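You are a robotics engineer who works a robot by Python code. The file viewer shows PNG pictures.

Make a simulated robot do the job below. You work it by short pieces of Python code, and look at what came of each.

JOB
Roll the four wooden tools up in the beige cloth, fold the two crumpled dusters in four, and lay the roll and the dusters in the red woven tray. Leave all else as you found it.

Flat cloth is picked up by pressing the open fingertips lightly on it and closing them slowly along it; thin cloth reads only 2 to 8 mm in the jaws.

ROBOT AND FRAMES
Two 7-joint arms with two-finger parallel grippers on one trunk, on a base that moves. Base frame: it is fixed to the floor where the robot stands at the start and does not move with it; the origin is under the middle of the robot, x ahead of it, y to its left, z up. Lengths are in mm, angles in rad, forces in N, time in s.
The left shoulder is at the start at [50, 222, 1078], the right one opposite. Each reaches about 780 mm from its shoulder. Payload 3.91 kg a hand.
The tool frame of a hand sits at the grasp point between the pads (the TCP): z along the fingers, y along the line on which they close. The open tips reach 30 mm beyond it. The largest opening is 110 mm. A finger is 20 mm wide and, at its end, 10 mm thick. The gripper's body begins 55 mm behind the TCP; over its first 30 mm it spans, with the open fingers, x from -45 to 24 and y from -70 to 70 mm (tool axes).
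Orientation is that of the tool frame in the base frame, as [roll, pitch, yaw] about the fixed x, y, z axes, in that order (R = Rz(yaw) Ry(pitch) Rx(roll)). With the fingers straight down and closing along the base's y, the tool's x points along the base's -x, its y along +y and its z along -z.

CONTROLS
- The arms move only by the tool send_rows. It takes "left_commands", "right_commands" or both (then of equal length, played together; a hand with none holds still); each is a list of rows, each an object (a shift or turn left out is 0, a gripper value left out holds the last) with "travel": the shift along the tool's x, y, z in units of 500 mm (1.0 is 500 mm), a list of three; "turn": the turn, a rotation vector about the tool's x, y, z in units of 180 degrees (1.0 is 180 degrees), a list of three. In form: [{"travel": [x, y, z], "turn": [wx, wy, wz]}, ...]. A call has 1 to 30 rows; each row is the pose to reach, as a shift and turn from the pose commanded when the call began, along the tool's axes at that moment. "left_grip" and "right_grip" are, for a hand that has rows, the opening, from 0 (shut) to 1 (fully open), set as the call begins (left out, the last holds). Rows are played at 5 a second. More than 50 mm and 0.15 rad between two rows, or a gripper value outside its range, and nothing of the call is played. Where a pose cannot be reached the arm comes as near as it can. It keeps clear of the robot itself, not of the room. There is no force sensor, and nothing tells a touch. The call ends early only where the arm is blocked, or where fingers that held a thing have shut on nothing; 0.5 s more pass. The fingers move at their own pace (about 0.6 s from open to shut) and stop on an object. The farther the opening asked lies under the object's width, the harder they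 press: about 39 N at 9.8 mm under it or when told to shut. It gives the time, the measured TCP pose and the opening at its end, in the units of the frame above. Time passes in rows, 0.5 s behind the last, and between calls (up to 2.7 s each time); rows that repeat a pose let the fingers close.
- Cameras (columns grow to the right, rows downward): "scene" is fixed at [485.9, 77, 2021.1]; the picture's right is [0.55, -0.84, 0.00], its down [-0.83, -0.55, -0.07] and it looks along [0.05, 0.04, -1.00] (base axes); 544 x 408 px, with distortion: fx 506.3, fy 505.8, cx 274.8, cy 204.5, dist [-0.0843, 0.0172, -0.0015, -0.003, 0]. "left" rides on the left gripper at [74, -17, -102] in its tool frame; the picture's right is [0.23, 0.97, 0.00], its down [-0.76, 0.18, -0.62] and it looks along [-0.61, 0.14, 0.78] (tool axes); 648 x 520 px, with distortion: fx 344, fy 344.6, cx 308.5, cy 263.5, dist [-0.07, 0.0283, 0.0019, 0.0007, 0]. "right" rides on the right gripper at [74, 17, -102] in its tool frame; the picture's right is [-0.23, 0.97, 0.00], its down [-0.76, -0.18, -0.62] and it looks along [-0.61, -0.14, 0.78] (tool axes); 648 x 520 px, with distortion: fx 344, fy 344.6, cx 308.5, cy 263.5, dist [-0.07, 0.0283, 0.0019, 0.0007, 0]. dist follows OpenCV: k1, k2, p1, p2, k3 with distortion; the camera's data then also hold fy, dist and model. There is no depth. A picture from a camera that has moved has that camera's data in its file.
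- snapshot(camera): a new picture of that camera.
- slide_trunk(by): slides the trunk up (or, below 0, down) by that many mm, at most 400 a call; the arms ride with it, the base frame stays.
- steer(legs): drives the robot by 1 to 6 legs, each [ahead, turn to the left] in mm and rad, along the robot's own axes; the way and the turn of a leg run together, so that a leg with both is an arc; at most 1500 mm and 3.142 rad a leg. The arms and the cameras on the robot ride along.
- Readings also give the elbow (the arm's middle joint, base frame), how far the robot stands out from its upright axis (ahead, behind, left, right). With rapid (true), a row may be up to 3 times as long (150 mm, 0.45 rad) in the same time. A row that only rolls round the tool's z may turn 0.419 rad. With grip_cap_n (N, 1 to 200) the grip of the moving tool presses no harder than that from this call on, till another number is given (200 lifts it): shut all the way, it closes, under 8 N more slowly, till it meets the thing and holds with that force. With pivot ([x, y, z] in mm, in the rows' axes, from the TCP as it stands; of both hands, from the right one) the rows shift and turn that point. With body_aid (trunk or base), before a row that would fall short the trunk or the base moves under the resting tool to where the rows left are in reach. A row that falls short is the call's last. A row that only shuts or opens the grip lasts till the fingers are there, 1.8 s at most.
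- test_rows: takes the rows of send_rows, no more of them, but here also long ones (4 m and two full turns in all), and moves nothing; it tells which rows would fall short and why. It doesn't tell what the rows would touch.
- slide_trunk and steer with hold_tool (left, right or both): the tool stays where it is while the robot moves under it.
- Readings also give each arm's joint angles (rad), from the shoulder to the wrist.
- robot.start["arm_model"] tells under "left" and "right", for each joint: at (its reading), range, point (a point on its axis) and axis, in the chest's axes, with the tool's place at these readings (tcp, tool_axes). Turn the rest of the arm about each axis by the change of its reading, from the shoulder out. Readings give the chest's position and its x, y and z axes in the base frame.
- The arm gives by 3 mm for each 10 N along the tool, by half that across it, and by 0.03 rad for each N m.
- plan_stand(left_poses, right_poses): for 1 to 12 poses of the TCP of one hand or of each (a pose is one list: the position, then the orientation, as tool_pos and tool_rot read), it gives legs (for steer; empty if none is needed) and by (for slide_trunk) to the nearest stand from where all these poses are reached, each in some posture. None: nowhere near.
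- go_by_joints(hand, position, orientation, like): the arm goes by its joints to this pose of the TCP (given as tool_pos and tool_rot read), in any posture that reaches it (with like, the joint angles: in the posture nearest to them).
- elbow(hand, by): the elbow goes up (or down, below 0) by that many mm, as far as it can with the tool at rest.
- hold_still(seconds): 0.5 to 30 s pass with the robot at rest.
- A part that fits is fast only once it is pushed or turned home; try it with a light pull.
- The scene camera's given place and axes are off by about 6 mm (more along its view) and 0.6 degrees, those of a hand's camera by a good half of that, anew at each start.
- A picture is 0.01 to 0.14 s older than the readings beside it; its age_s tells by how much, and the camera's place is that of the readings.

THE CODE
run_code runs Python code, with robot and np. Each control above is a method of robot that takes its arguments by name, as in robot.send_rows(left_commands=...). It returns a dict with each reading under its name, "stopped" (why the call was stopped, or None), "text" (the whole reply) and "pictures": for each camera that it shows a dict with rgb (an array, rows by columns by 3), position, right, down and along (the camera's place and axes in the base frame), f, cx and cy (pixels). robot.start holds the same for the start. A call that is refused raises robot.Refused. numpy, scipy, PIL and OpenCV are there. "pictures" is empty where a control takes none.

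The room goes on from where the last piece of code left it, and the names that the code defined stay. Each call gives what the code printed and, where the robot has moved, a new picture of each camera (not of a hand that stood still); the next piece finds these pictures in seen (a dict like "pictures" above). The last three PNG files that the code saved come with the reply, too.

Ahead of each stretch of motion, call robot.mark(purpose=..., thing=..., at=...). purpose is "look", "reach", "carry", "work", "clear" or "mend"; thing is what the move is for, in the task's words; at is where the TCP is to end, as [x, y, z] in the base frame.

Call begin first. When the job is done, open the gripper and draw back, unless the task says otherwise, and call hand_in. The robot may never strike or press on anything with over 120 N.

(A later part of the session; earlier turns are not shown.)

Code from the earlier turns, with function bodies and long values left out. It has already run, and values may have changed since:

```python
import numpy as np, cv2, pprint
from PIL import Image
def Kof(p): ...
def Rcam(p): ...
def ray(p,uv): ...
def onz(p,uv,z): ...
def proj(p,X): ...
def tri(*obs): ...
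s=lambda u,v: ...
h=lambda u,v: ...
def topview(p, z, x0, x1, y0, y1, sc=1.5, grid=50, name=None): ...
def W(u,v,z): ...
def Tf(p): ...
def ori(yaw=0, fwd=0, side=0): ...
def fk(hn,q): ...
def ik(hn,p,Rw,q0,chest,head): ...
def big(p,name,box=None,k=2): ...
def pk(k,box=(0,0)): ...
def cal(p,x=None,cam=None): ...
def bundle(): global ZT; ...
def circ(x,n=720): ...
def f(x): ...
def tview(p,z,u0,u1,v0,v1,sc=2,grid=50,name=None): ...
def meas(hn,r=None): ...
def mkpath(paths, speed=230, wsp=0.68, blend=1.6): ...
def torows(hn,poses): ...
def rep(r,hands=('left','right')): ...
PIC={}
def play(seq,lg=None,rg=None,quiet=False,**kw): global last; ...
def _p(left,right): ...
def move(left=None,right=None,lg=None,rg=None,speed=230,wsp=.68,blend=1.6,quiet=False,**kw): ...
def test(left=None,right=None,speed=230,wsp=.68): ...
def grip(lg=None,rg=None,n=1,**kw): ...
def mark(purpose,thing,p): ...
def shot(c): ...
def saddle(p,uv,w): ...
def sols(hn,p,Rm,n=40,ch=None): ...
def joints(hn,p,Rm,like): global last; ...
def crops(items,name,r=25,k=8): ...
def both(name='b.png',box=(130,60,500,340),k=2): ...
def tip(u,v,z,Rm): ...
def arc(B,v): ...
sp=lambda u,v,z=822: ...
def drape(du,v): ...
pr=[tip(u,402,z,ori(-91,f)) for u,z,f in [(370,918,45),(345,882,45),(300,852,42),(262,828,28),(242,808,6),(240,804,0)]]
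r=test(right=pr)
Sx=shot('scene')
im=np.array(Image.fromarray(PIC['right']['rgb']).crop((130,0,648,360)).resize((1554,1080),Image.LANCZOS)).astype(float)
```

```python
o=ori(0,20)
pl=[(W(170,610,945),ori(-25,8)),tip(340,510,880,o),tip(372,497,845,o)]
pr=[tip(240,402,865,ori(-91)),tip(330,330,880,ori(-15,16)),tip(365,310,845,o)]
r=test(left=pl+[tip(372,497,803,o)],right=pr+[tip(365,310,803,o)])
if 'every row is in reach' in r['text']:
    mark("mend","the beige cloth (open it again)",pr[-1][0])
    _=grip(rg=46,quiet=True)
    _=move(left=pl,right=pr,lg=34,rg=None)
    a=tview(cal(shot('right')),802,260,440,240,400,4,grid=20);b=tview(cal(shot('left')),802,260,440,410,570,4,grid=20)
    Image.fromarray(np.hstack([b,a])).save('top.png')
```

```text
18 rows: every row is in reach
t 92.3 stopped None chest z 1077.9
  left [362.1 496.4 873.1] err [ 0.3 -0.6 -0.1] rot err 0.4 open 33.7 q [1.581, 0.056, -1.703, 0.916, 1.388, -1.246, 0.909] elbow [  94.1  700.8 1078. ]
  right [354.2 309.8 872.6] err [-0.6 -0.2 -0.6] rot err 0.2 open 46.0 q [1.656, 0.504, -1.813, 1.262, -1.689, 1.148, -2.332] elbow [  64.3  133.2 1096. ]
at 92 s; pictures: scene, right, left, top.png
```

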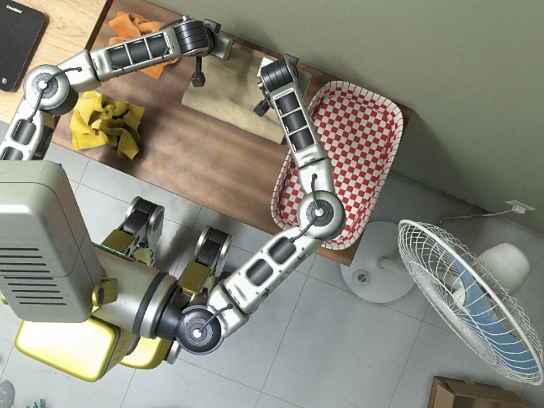

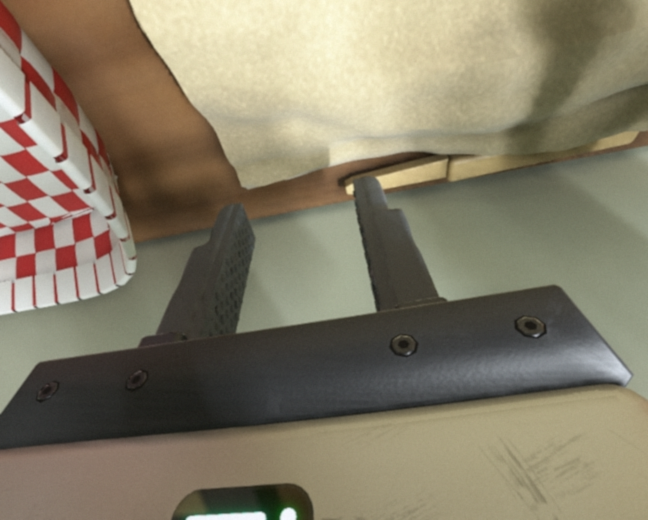

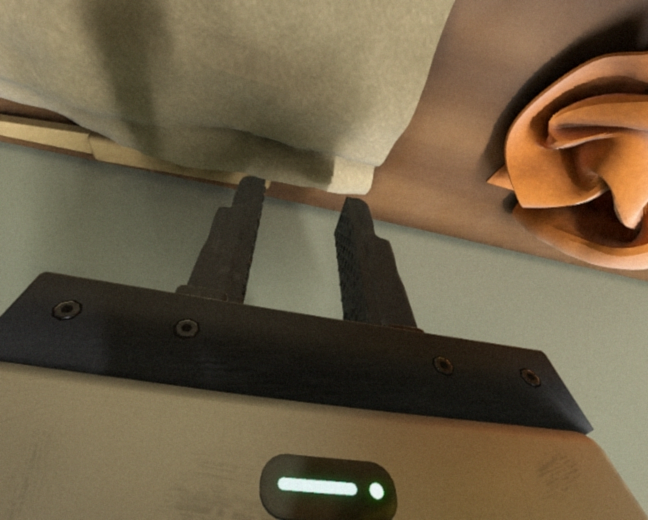

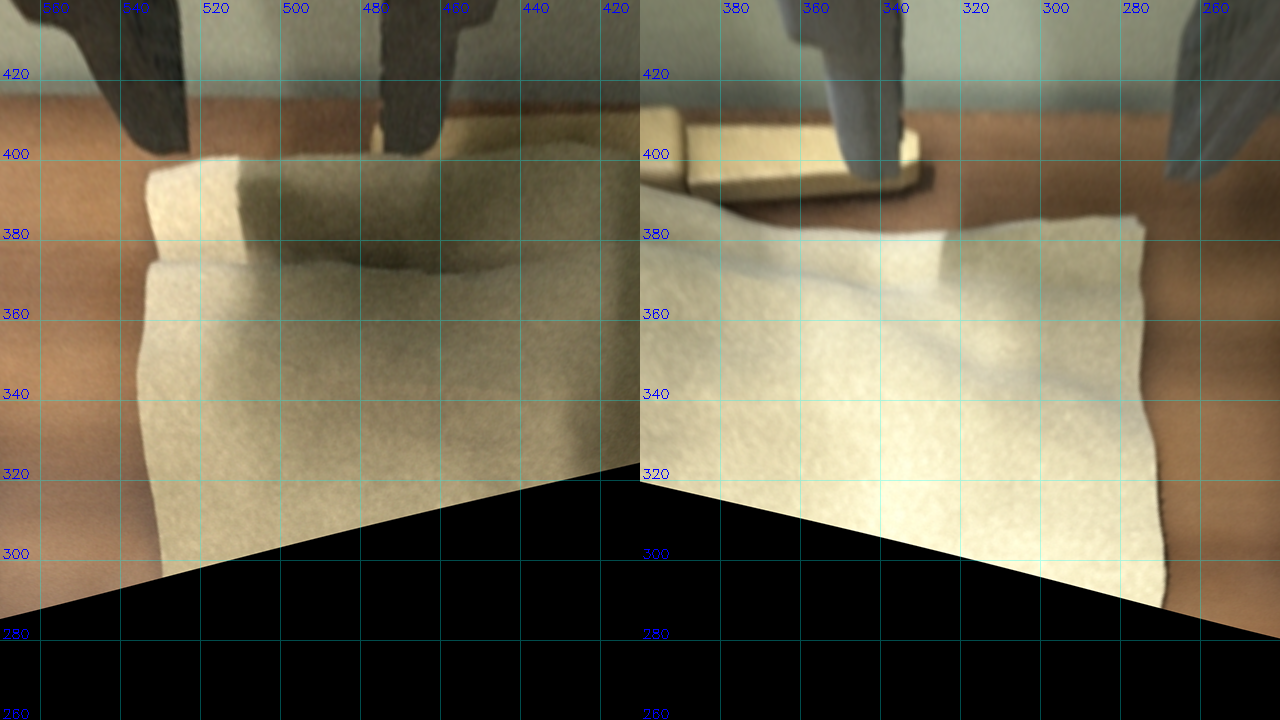

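```python
o=ori(0,20)
mark("mend","the beige cloth (open it again)",tip(365,308,803,o)[0])
_=move(left=[tip(370,499,818,o),tip(370,499,803,o)],right=[tip(365,308,818,o),tip(365,308,803,o)],rg=34,speed=[90,40])
```

```text
t 93.8 stopped None chest z 1074.7
  left [359.5 498.1 833.5] err [-0.2 -0.9  2.3] rot err 0.4 open 33.7 q [1.541, 0.052, -1.775, 0.916, 1.391, -1.166, 0.934] elbow [  94.1  700.8 1062. ]
  right [354.3 307.9 832.5] err [-0.4 -0.1  1.3] rot err 0.3 open 33.8 q [1.609, 0.49, -1.868, 1.241, -1.707, 1.065, -2.316] elbow [  66.9  135.8 1079. ]
at 94 s; pictures: scene, right, left
```

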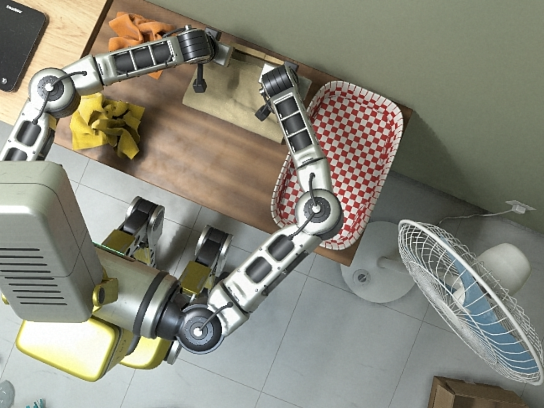

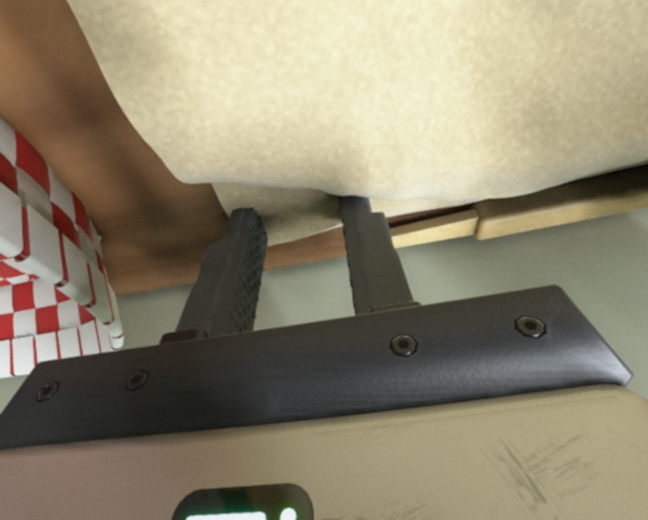

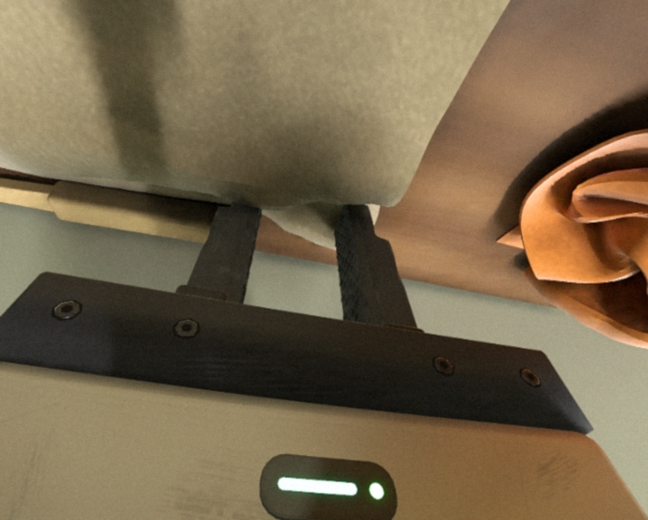

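```python
o=ori(0,20)
_=move(left=[tip(370,488,803.5,o)],right=[tip(365,319,803,o)],lg=0,rg=0,speed=9,blend=1,grip_cap_n=7)
both(box=(0,0,648,340),k=1)
```

```text
t 97.8 stopped None chest z 1074.7
  left [359.7 487.2 833.9] err [-0.  -0.8  2.2] rot err 0.4 open 1.8 q [1.534, 0.014, -1.768, 0.876, 1.384, -1.176, 0.935] elbow [  93.8  688.7 1060. ]
  right [353.8 318.9 832.4] err [-0.9 -0.1  1.2] rot err 0.3 open 1.9 q [1.609, 0.464, -1.868, 1.236, -1.716, 1.073, -2.295] elbow [  70.3  143.3 1080. ]
at 98 s; pictures: scene, right, left, b.png
```

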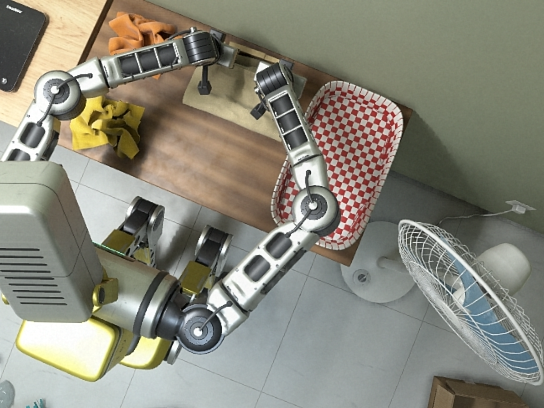

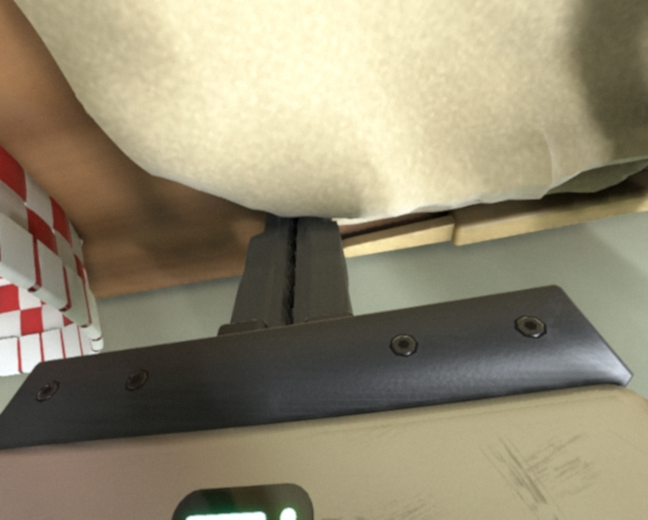

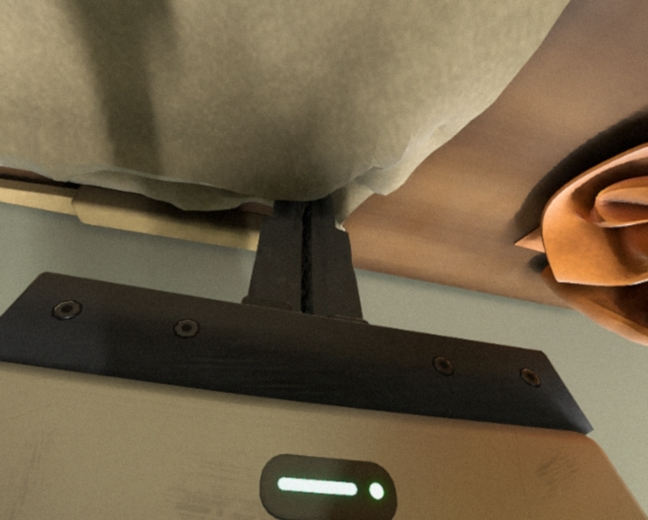

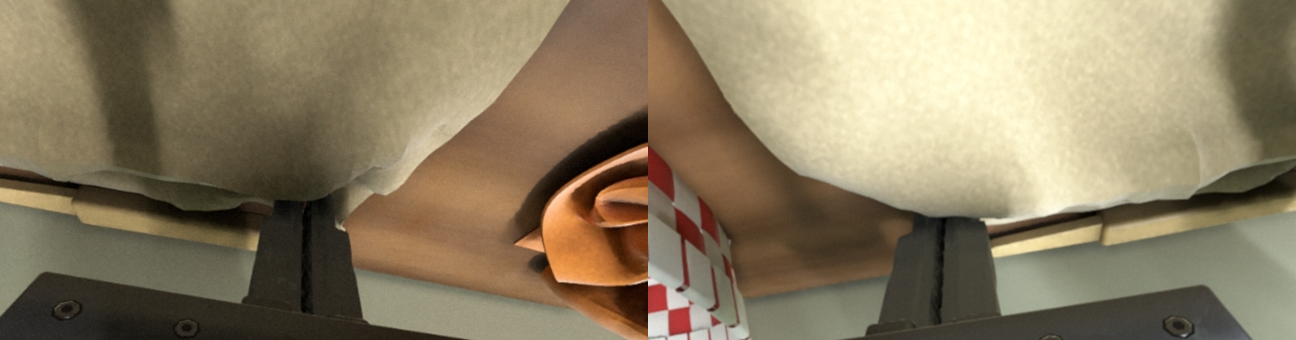

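```python
def unf(du,v): return [tip(u+du,v,z,ori(0,f)) for u,z,f in [(358,835,20),(325,885,18),(265,945,12),(190,970,6),(115,940,0),(62,875,-5)]]
pl,pr=unf(4,488),unf(0,319)
r=test(left=pl+[tip(26,488,810,ori(0,-8))],right=pr+[tip(22,319,810,ori(0,-8))])
if 'every row is in reach' in r['text']:
    mark("mend","the beige cloth (open it again)",pr[-1][0])
    _=move(left=pl,right=pr,speed=[90,150,170,170,170,150],grip_cap_n=25)
    b=tview(cal(shot('scene')),815,0,430,230,580,3,grid=20,name='s.png')
```

```text
13 rows: every row is in reach
t 101.6 stopped None chest z 1078.4
  left [ 68.8 488.2 905.1] err [0.2 0.2 0.2] rot err 0.2 open 1.8 q [1.674, 0.314, -1.618, 1.95, 1.747, -1.511, 1.627] elbow [  84.3  777.1 1107. ]
  right [ 64.4 318.5 905. ] err [-0.2 -0.5  0.1] rot err 0.3 open 1.7 q [1.85, 0.871, -1.819, 2.241, -1.367, 1.454, -1.813] elbow [  -4.6   44.7 1131. ]
at 102 s; pictures: scene, right, left, s.png
```

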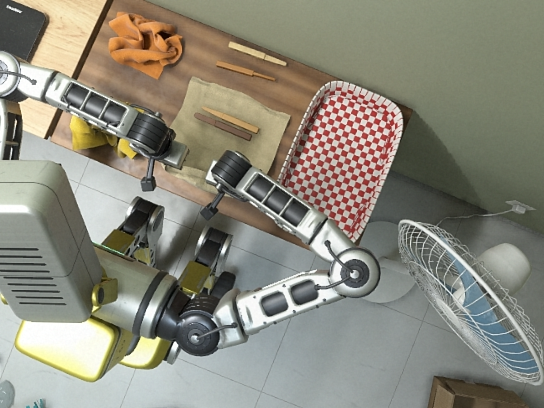

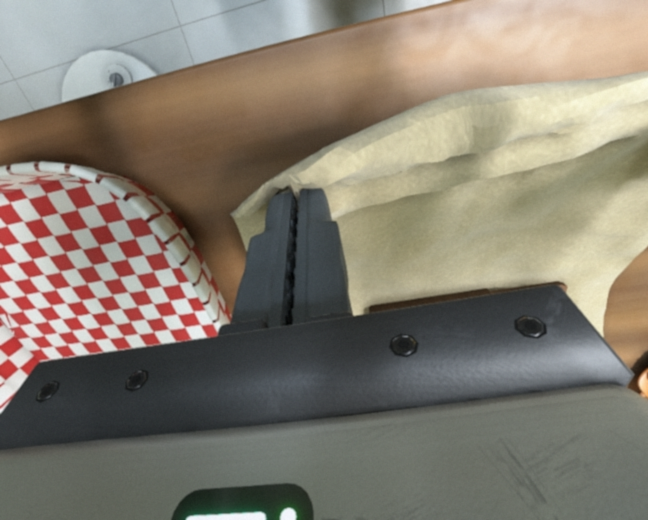

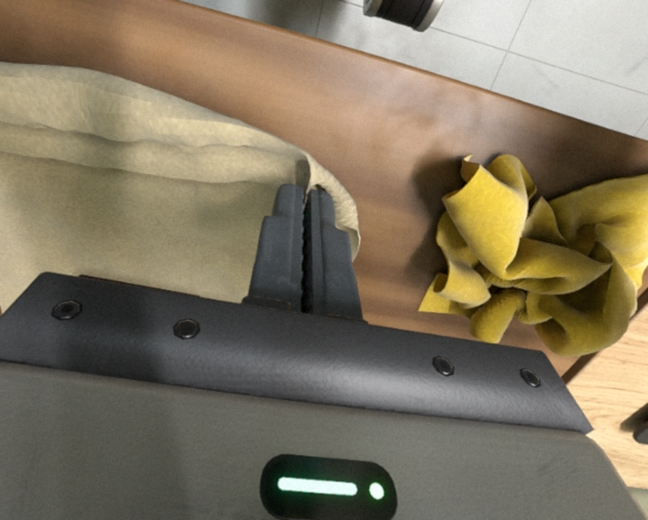

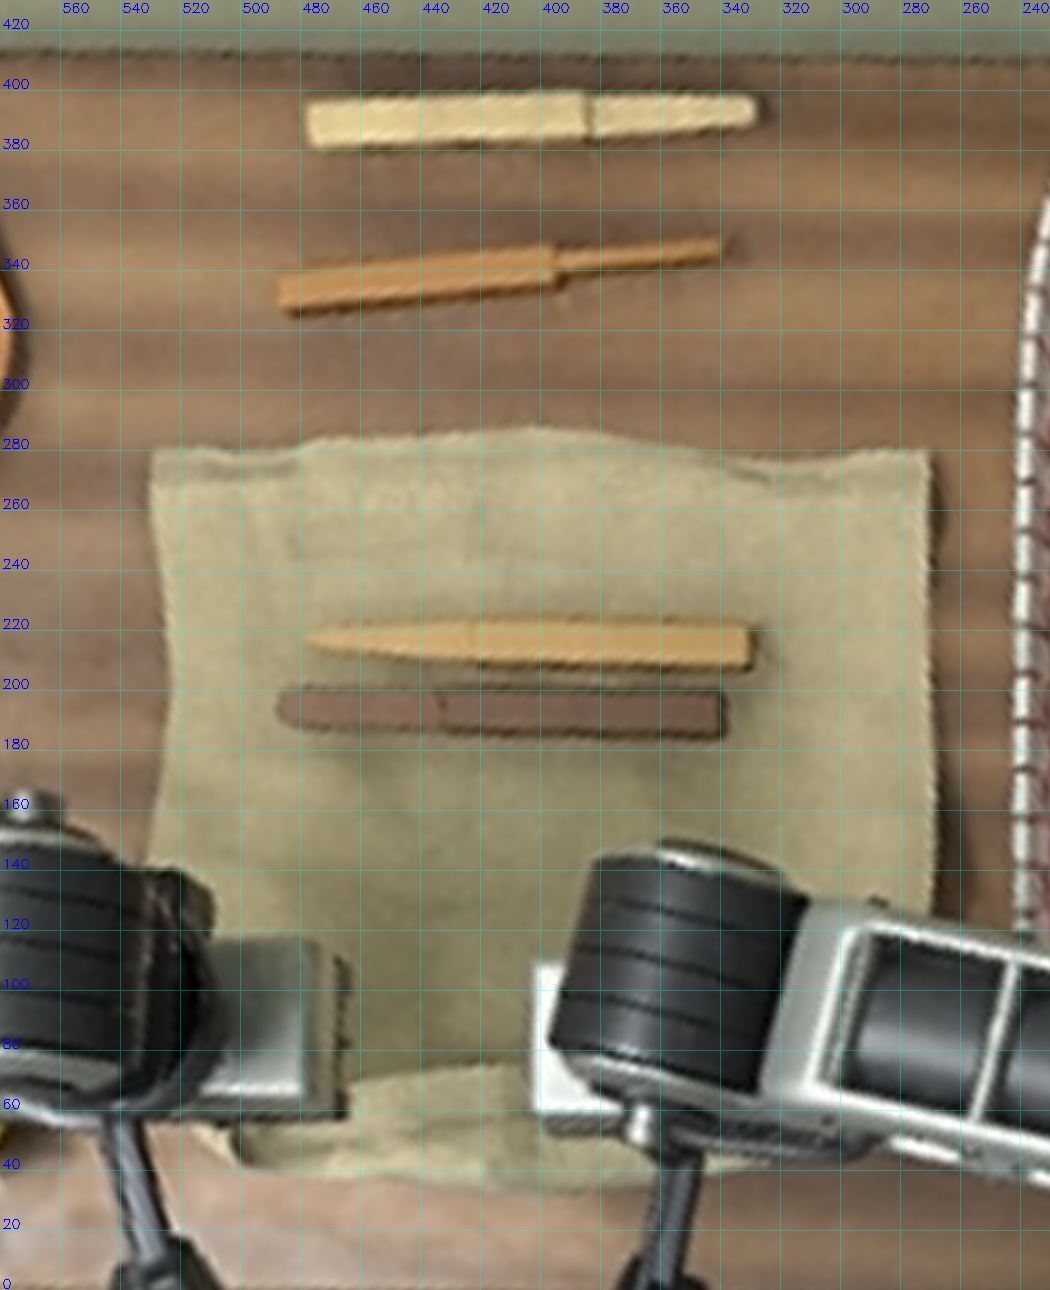

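```python
o=ori(0,-12)
pl,pr=[tip(30,488,840,ori(0,-9)),tip(0,488,812,o)],[tip(26,319,840,ori(0,-9)),tip(-5,319,812,o)]
r=test(left=pl,right=pr)
if 'every row is in reach' in r['text']:
    mark("mend","the beige cloth (lay it flat)",pr[-1][0])
    _=move(left=pl,right=pr,speed=[120,80])
    both(box=(0,0,648,340),k=1)
    b=tview(cal(shot('scene')),815,-60,430,230,580,2.5,grid=20,name='s.png')
```

```text
4 rows: every row is in reach
t 103.6 stopped None chest z 1077.2
  left [  6.4 488.7 842. ] err [0.2 0.7 0.7] rot err 0.3 open 1.8 q [1.548, 0.297, -1.726, 2.07, 1.681, -1.396, 1.749] elbow [  86.5  772.6 1068. ]
  right [  0.7 318.9 841.8] err [-0.5 -0.1  0.5] rot err 0.1 open 1.7 q [1.719, 0.878, -1.943, 2.375, -1.478, 1.347, -1.698] elbow [  -0.9   42.9 1100. ]
at 104 s; pictures: scene, right, left, b.png, s.png
```

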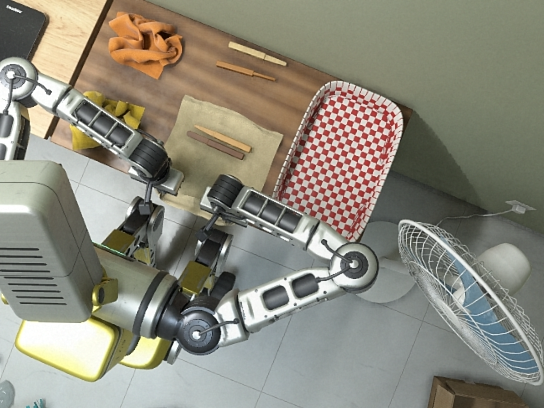

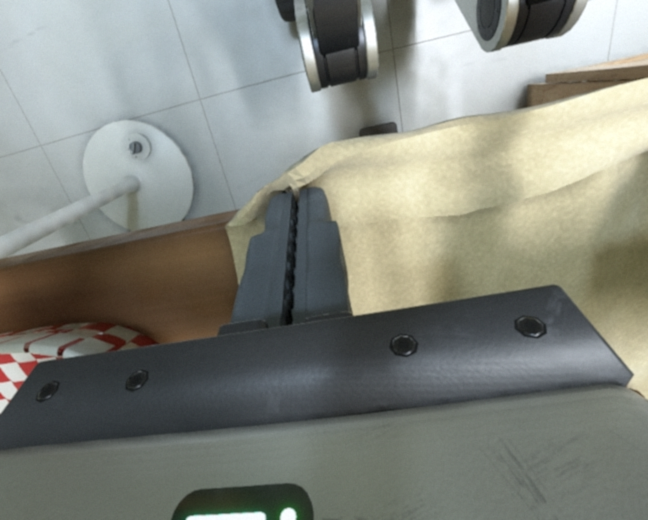

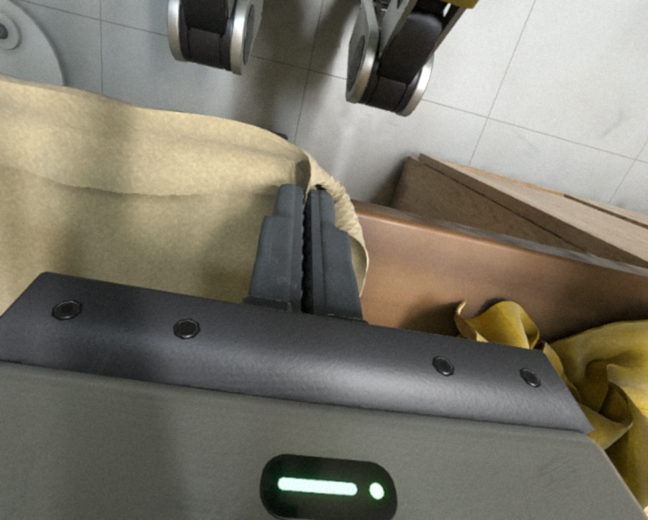

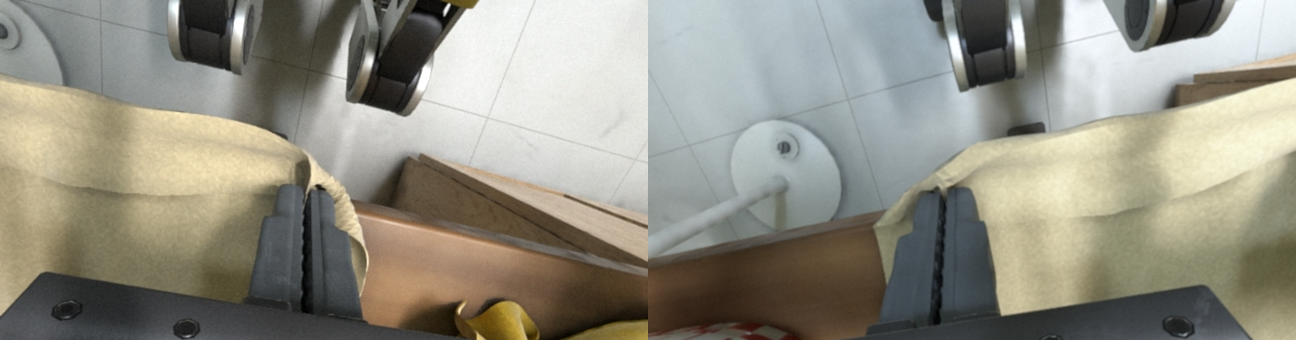

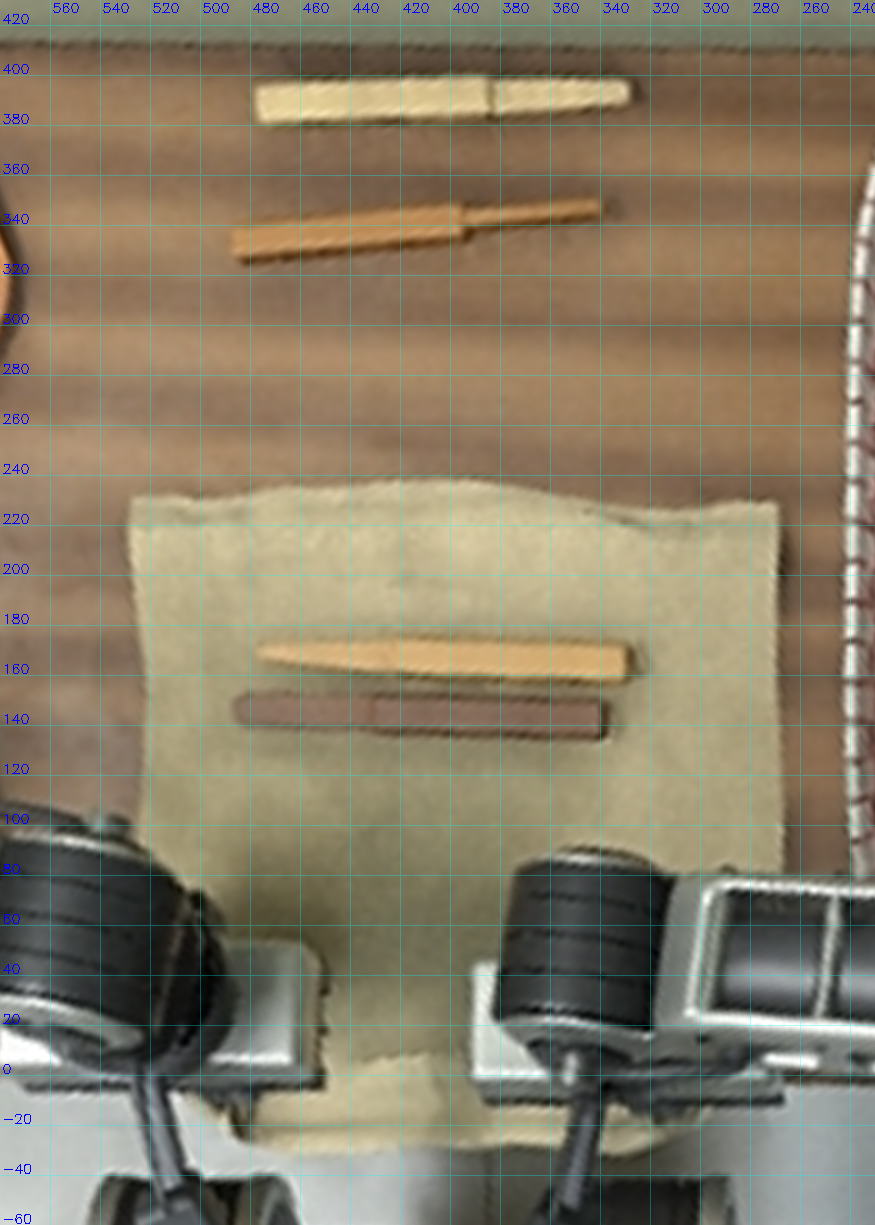

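```python
o=ori(0,-12)
mark("clear","the beige cloth's edge",tip(-5,315,880,o)[0])
_=move(left=[tip(-1,490,813,o),tip(-8,500,850,o),tip(20,560,915,ori(-10,-4))],right=[tip(-6,317,813,o),tip(-12,312,850,o),tip(30,320,900,ori(-10,0))],lg=36,rg=36,speed=[6,120,200],quiet=True)
o=ori(-90,30)
pr=[tip(300,400,890,ori(-80,24)),tip(396,416,835,o)]
r=test(right=pr+[tip(397,416,815,o)])
if 'every row is in reach' in r['text']:
    mark("mend","the pale wooden tool that fell out",pr[-1][0])
    _=move(left=[(W(50,620,950),ori(-30)),(W(60,640,950),ori(-45))],right=pr,rg=0)
    b=tview(cal(shot('scene')),810,-120,430,230,580,2.3,grid=20,name='s.png')
    a=tview(cal(shot('right')),812,300,440,320,500,4,grid=20,name='top.png')
```

```text
14 rows: every row is in reach
t 109.2 stopped None chest z 1076.1
  left [ 61.1 640.6 950.1] err [1.1 0.6 0.1] rot err 0.2 open 35.8 q [1.73, 0.88, -1.485, 2.281, 1.787, -1.66, 0.63] elbow [  -1.1  920.8 1110. ]
  right [380.9 416.3 860.9] err [-0.1  0.3 -0.1] rot err 0.2 open 0.0 q [1.618, 0.223, -1.847, 1.121, -1.862, 1.045, -0.532] elbow [  89.8  212.9 1085. ]
at 109 s; pictures: scene, right, left, s.png, top.png
```

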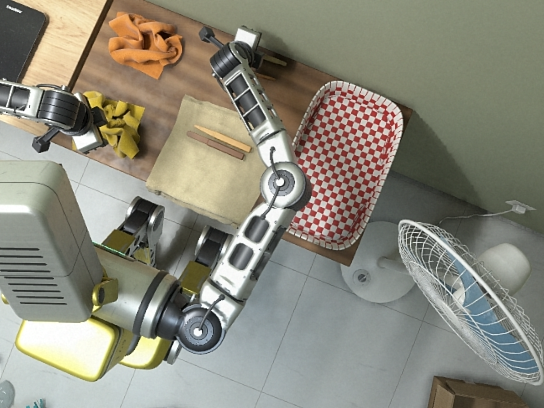

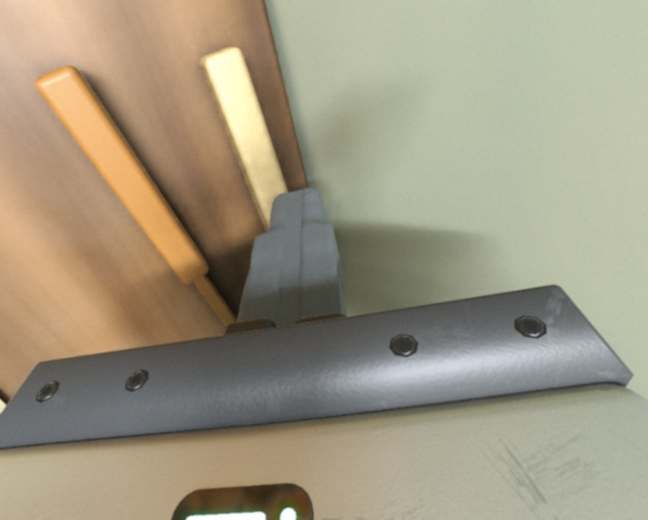

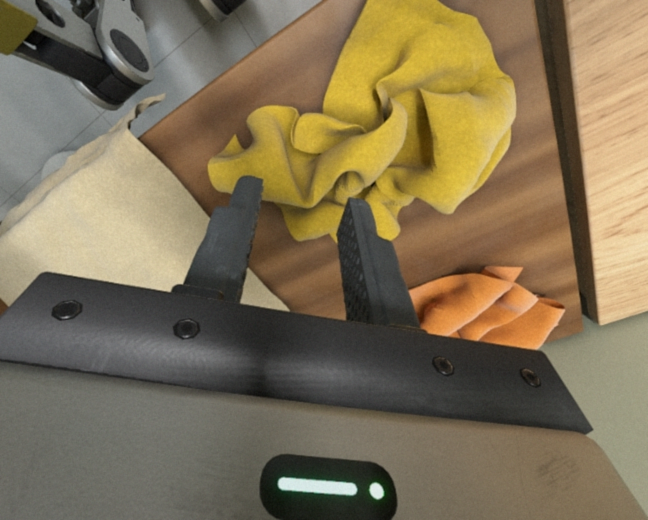

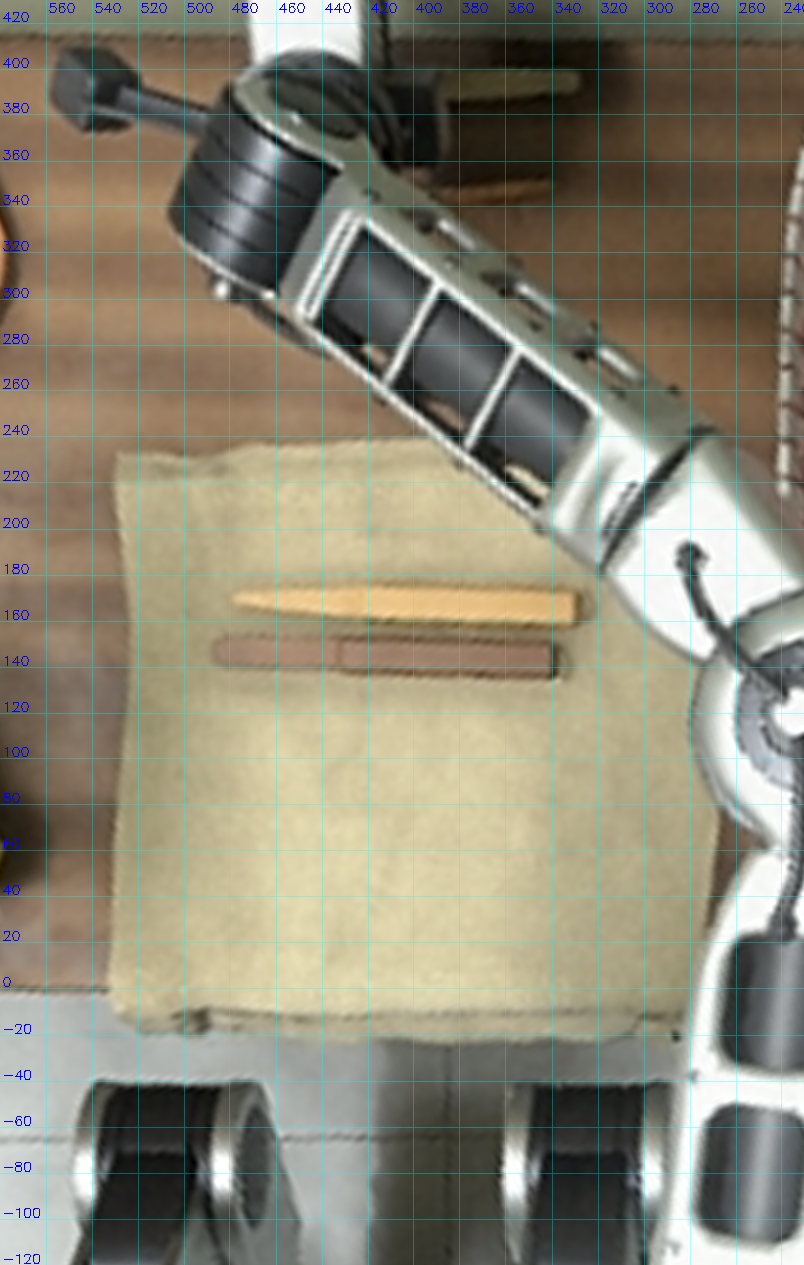

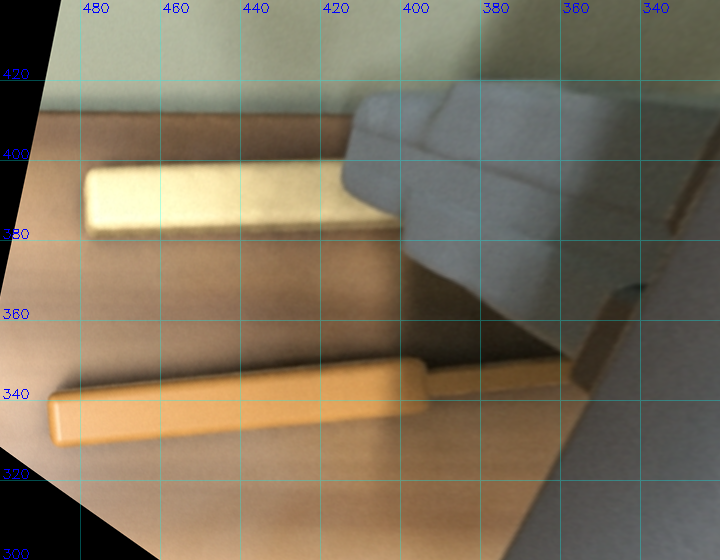

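```python
o=ori(-90,30)
mark("mend","the pale wooden tool that fell out",tip(400,416,814.5,o)[0])
_=move(right=[tip(400,416,824,o),tip(400,416,814.5,o)],speed=[70,30])
```

```text
t 110.3 stopped None chest z 1076.2
  right [385.3 415.5 844.3] err [ 0.3 -0.5  3.8] rot err 0.2 open 0.0 q [1.583, 0.206, -1.857, 1.077, -1.88, 1.012, -0.539] elbow [  90.8  217.8 1074. ]
at 110 s; pictures: scene, right
```

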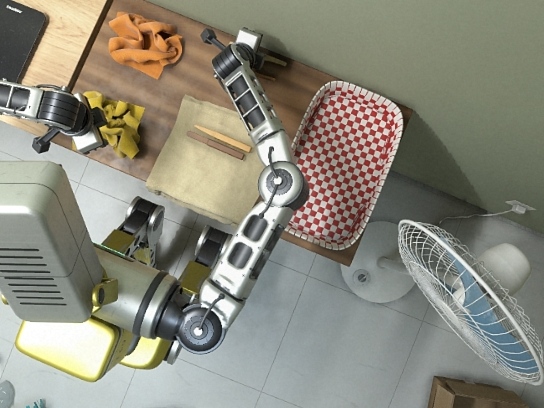

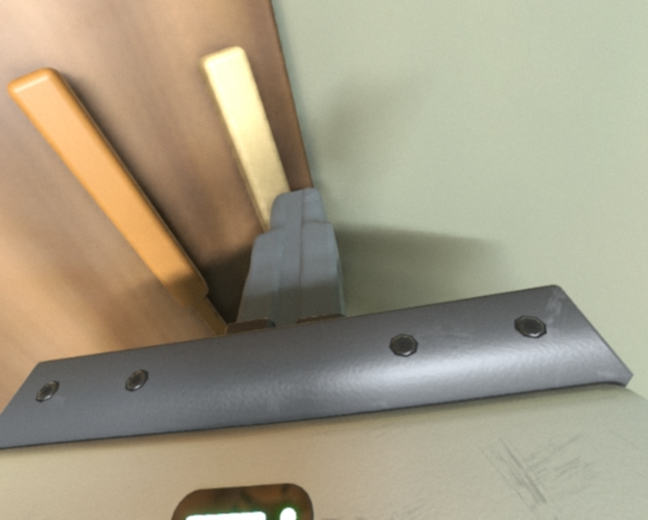

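```python
o=ori(-90,30)
mark("mend","the two wooden tools that fell out",tip(322,416,817,o)[0])
_=move(right=[tip(399,416,816.8,o),tip(322,416,816.8,o)],speed=[30,70])
a=tview(cal(shot('right')),812,260,440,320,510,4,grid=20,name='top.png')
```

```text
t 112.3 stopped None chest z 1078.9
  right [306.9 415.5 843.9] err [-0.1 -0.5  1.1] rot err 0.2 open 0.0 q [1.653, 0.358, -1.918, 1.532, -2.018, 1.086, -0.211] elbow [  80.1  173.  1095. ]
at 112 s; pictures: scene, right, top.png
```

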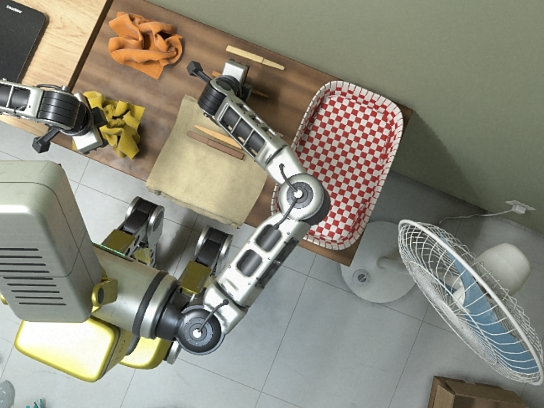

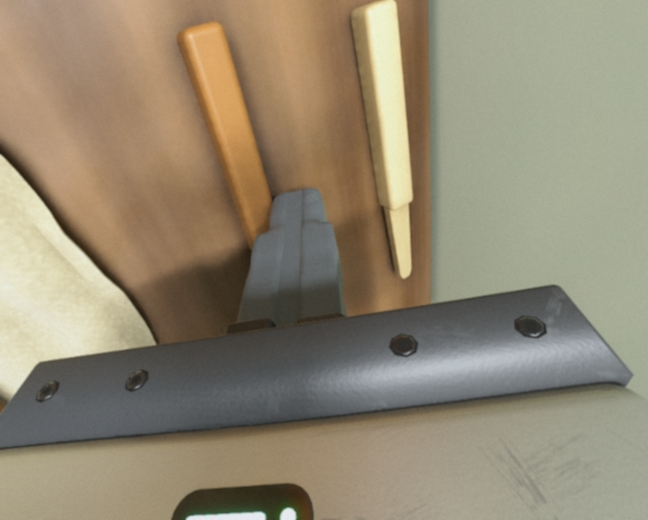

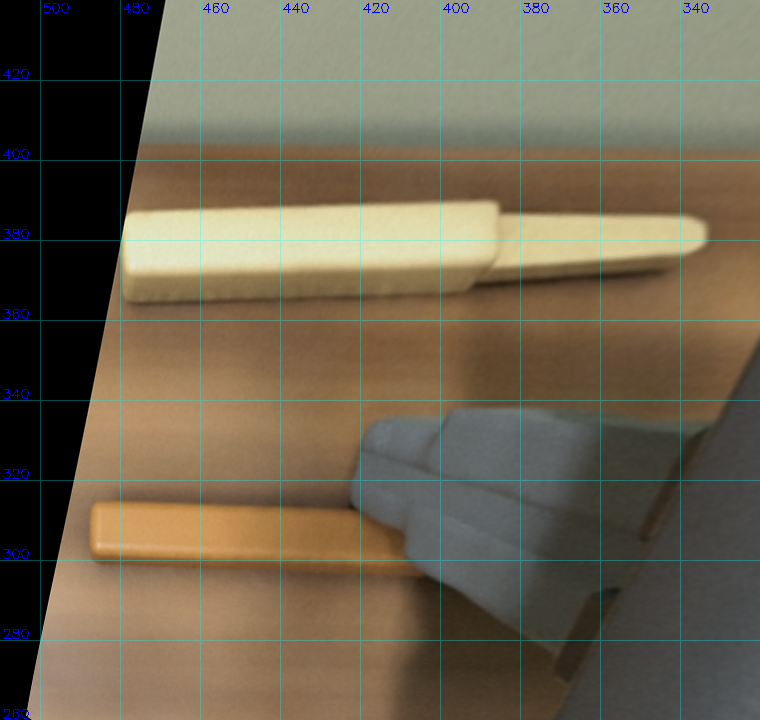

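```python
o=ori(-90,28)
mark("mend","the pale wooden tool that fell out",tip(337,418,809,o)[0])
_=move(right=[tip(330,416,832,o),tip(398,418,832,o),tip(405,418,815,o),tip(405,418,809,o)],speed=[90,130,60,40],blend=1.2)
_=move(right=[tip(342,418,809,o)],speed=70)
a=tview(cal(shot('right')),812,260,440,320,510,4,grid=20,name='top.png')
```

```text
t 114.3 stopped None chest z 1078.9
  right [391.1 417.2 835. ] err [ 0.2 -0.8 -0.5] rot err 0.1 open 0.0 q [1.555, 0.164, -1.85, 0.979, -1.831, 1.012, -0.611] elbow [  92.   229.8 1069. ]
t 115.9 stopped None chest z 1079.0
  right [328.1 417.9 836.2] err [ 0.2 -0.1  0.7] rot err 0.3 open 0.0 q [1.616, 0.309, -1.894, 1.386, -1.957, 1.07, -0.325] elbow [  84.9  187.3 1086. ]
at 116 s; pictures: scene, right, top.png
```

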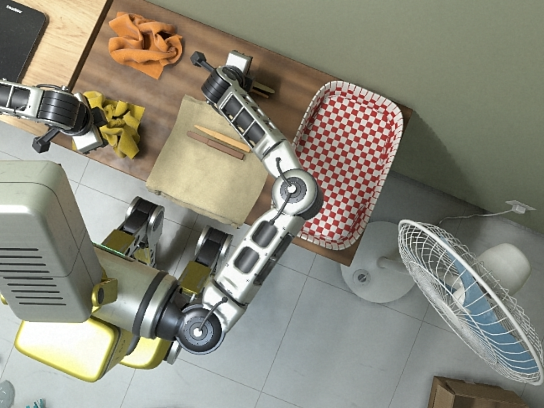

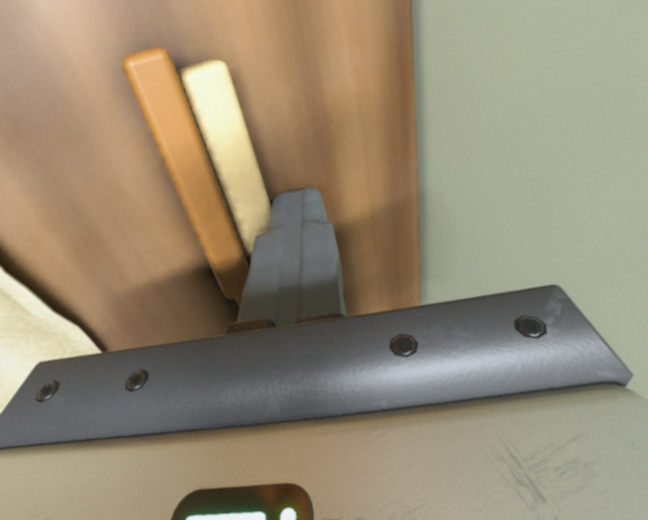

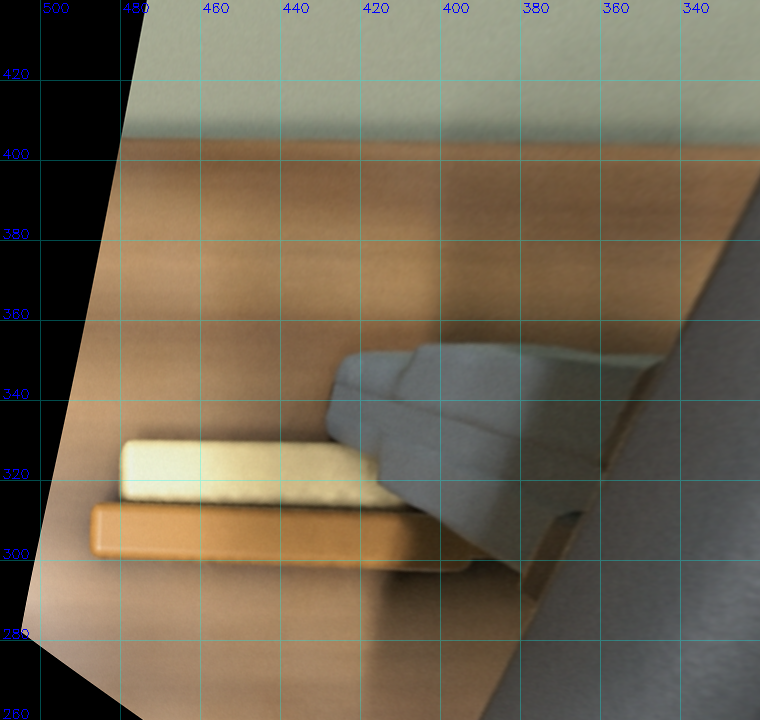

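```python
o=ori(-91.5)
mark("mend","the two wooden tools that fell out",tip(314,422,803.5,o)[0])
_=move(right=[tip(349,418,835,ori(-90,22)),tip(316,422,838,ori(-91.5,4)),tip(314,422,822,o),tip(314,422,803.5,o)],speed=[110,130,100,60],quiet=True) if False else None
_=move(right=[tip(346,418,838,ori(-90,22))],speed=110,blend=1,quiet=True)
_=move(right=[tip(316,422,838,ori(-91.5,3)),tip(314,422,822,o),tip(314,422,803.5,o)],rg=48,speed=[130,100,60])
_=grip(rg=0,grip_cap_n=10)
a=tview(cal(shot('right')),814,260,380,320,510,4,grid=20,name='top.png')
```

```text
t 118.8 stopped None chest z 1078.9
  right [313.7 421.8 833.6] err [-0.3 -0.2  0.1] rot err 0.3 open 48.2 q [1.545, 0.129, -1.752, 0.892, -1.471, 1.41, -0.787] elbow [  93.1  240.7 1068. ]
t 123.9 stopped None chest z 1078.9
  right [313.7 421.7 833.5] err [-0.3 -0.3  0. ] rot err 0.3 open 29.4 q [1.545, 0.129, -1.752, 0.892, -1.471, 1.41, -0.787] elbow [  93.1  240.7 1067. ]
at 124 s; pictures: scene, right, top.png
```

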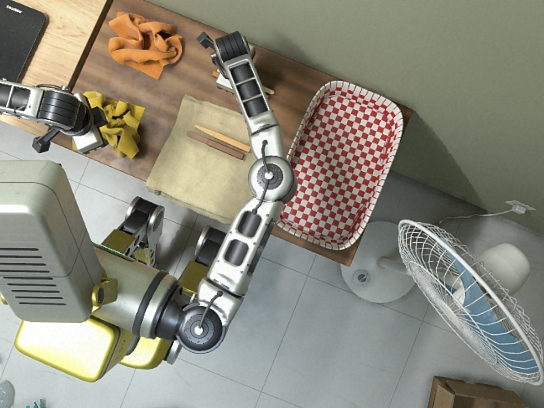

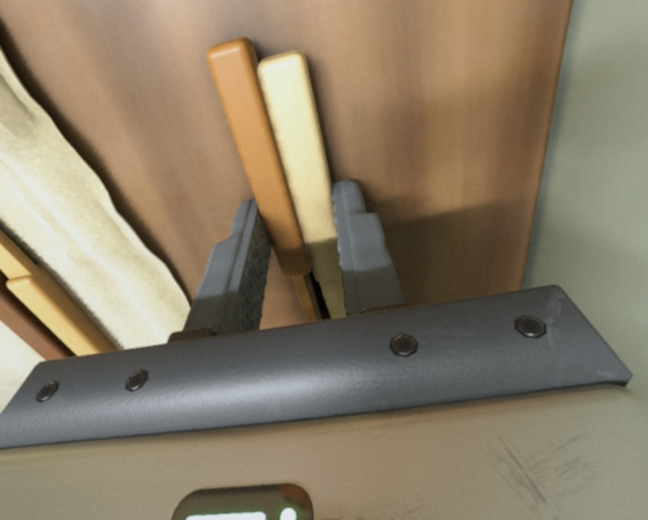

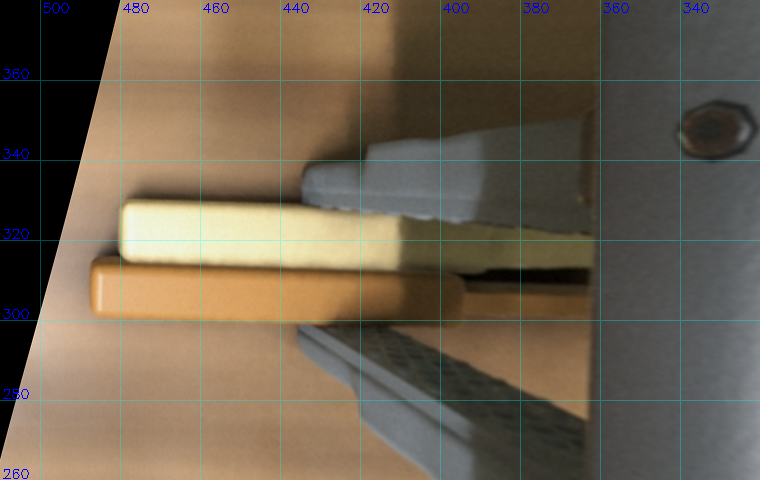

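```python
o=ori(-90)
pl=[(W(100,560,945),ori(-70)),tip(156,420,880,o),tip(156,399,840,o)]
pr=[tip(310,415,870,ori(-91.5)),tip(290,260,905,ori(-91.5)),tip(285,215,905,ori(-91.5))]
r=test(left=pl+[tip(156,399,800,o),tip(264,399,800,o)],right=pr+[pr[-1]]*2)
if 'every row is in reach' in r['text']:
    mark("mend","the beige cloth and the tools on it",tip(156,399,800,o)[0])
    _=move(left=pl+[tip(156,399,815,o),tip(156,399,800.3,o)],right=pr+[pr[-1]]*2,lg=60,speed=[200,230,200,120,45])
```

```text
13 rows: every row is in reach
t 128.8 stopped None chest z 1078.0
  left [156.  398.6 831.6] err [-0.  -0.4  1.3] rot err 0.4 open 59.8 q [1.487, -0.017, -1.658, 1.391, 1.504, -1.468, -0.159] elbow [  91.9  678.9 1051. ]
  right [285.1 214.6 934.8] err [ 0.1 -0.4 -0.2] rot err 0.2 open 29.4 q [1.763, 0.712, -1.735, 1.278, -1.419, 1.576, -0.991] elbow [  29.6   79.8 1120. ]
at 129 s; pictures: scene, right, left
```

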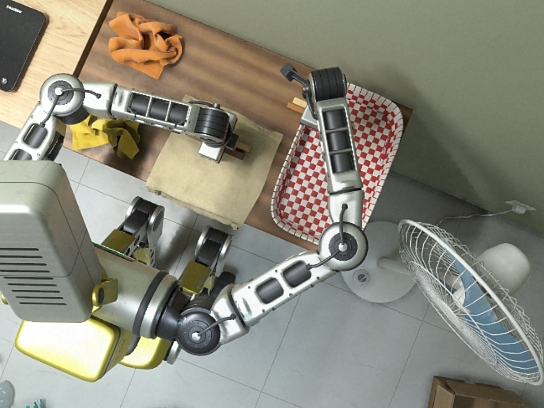

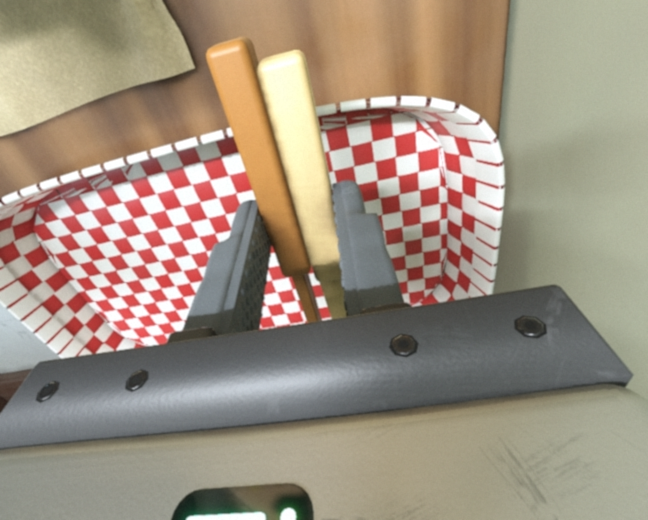

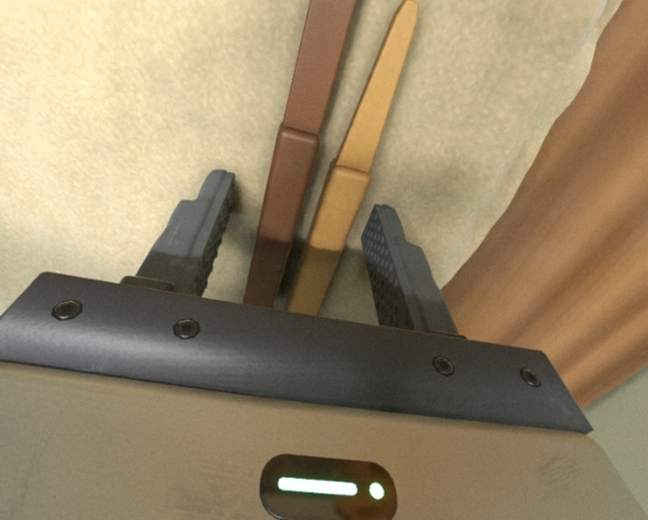

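```python
o=ori(-90)
mark("mend","the beige cloth (slide it back onto the table)",tip(266,399,800.3,o)[0])
_=move(left=[tip(266,399,800.3,o)],speed=80)
b=tview(cal(shot('scene')),802,-60,430,230,580,2.5,grid=20,name='s.png')
```

```text
t 130.8 stopped None chest z 1077.9
  left [265.4 398.  831.8] err [-0.6 -1.   1.5] rot err 0.3 open 59.6 q [1.466, -0.227, -1.606, 0.707, 1.513, -1.485, -0.635] elbow [  80.2  618.  1047. ]
at 131 s; pictures: scene, left, s.png
```

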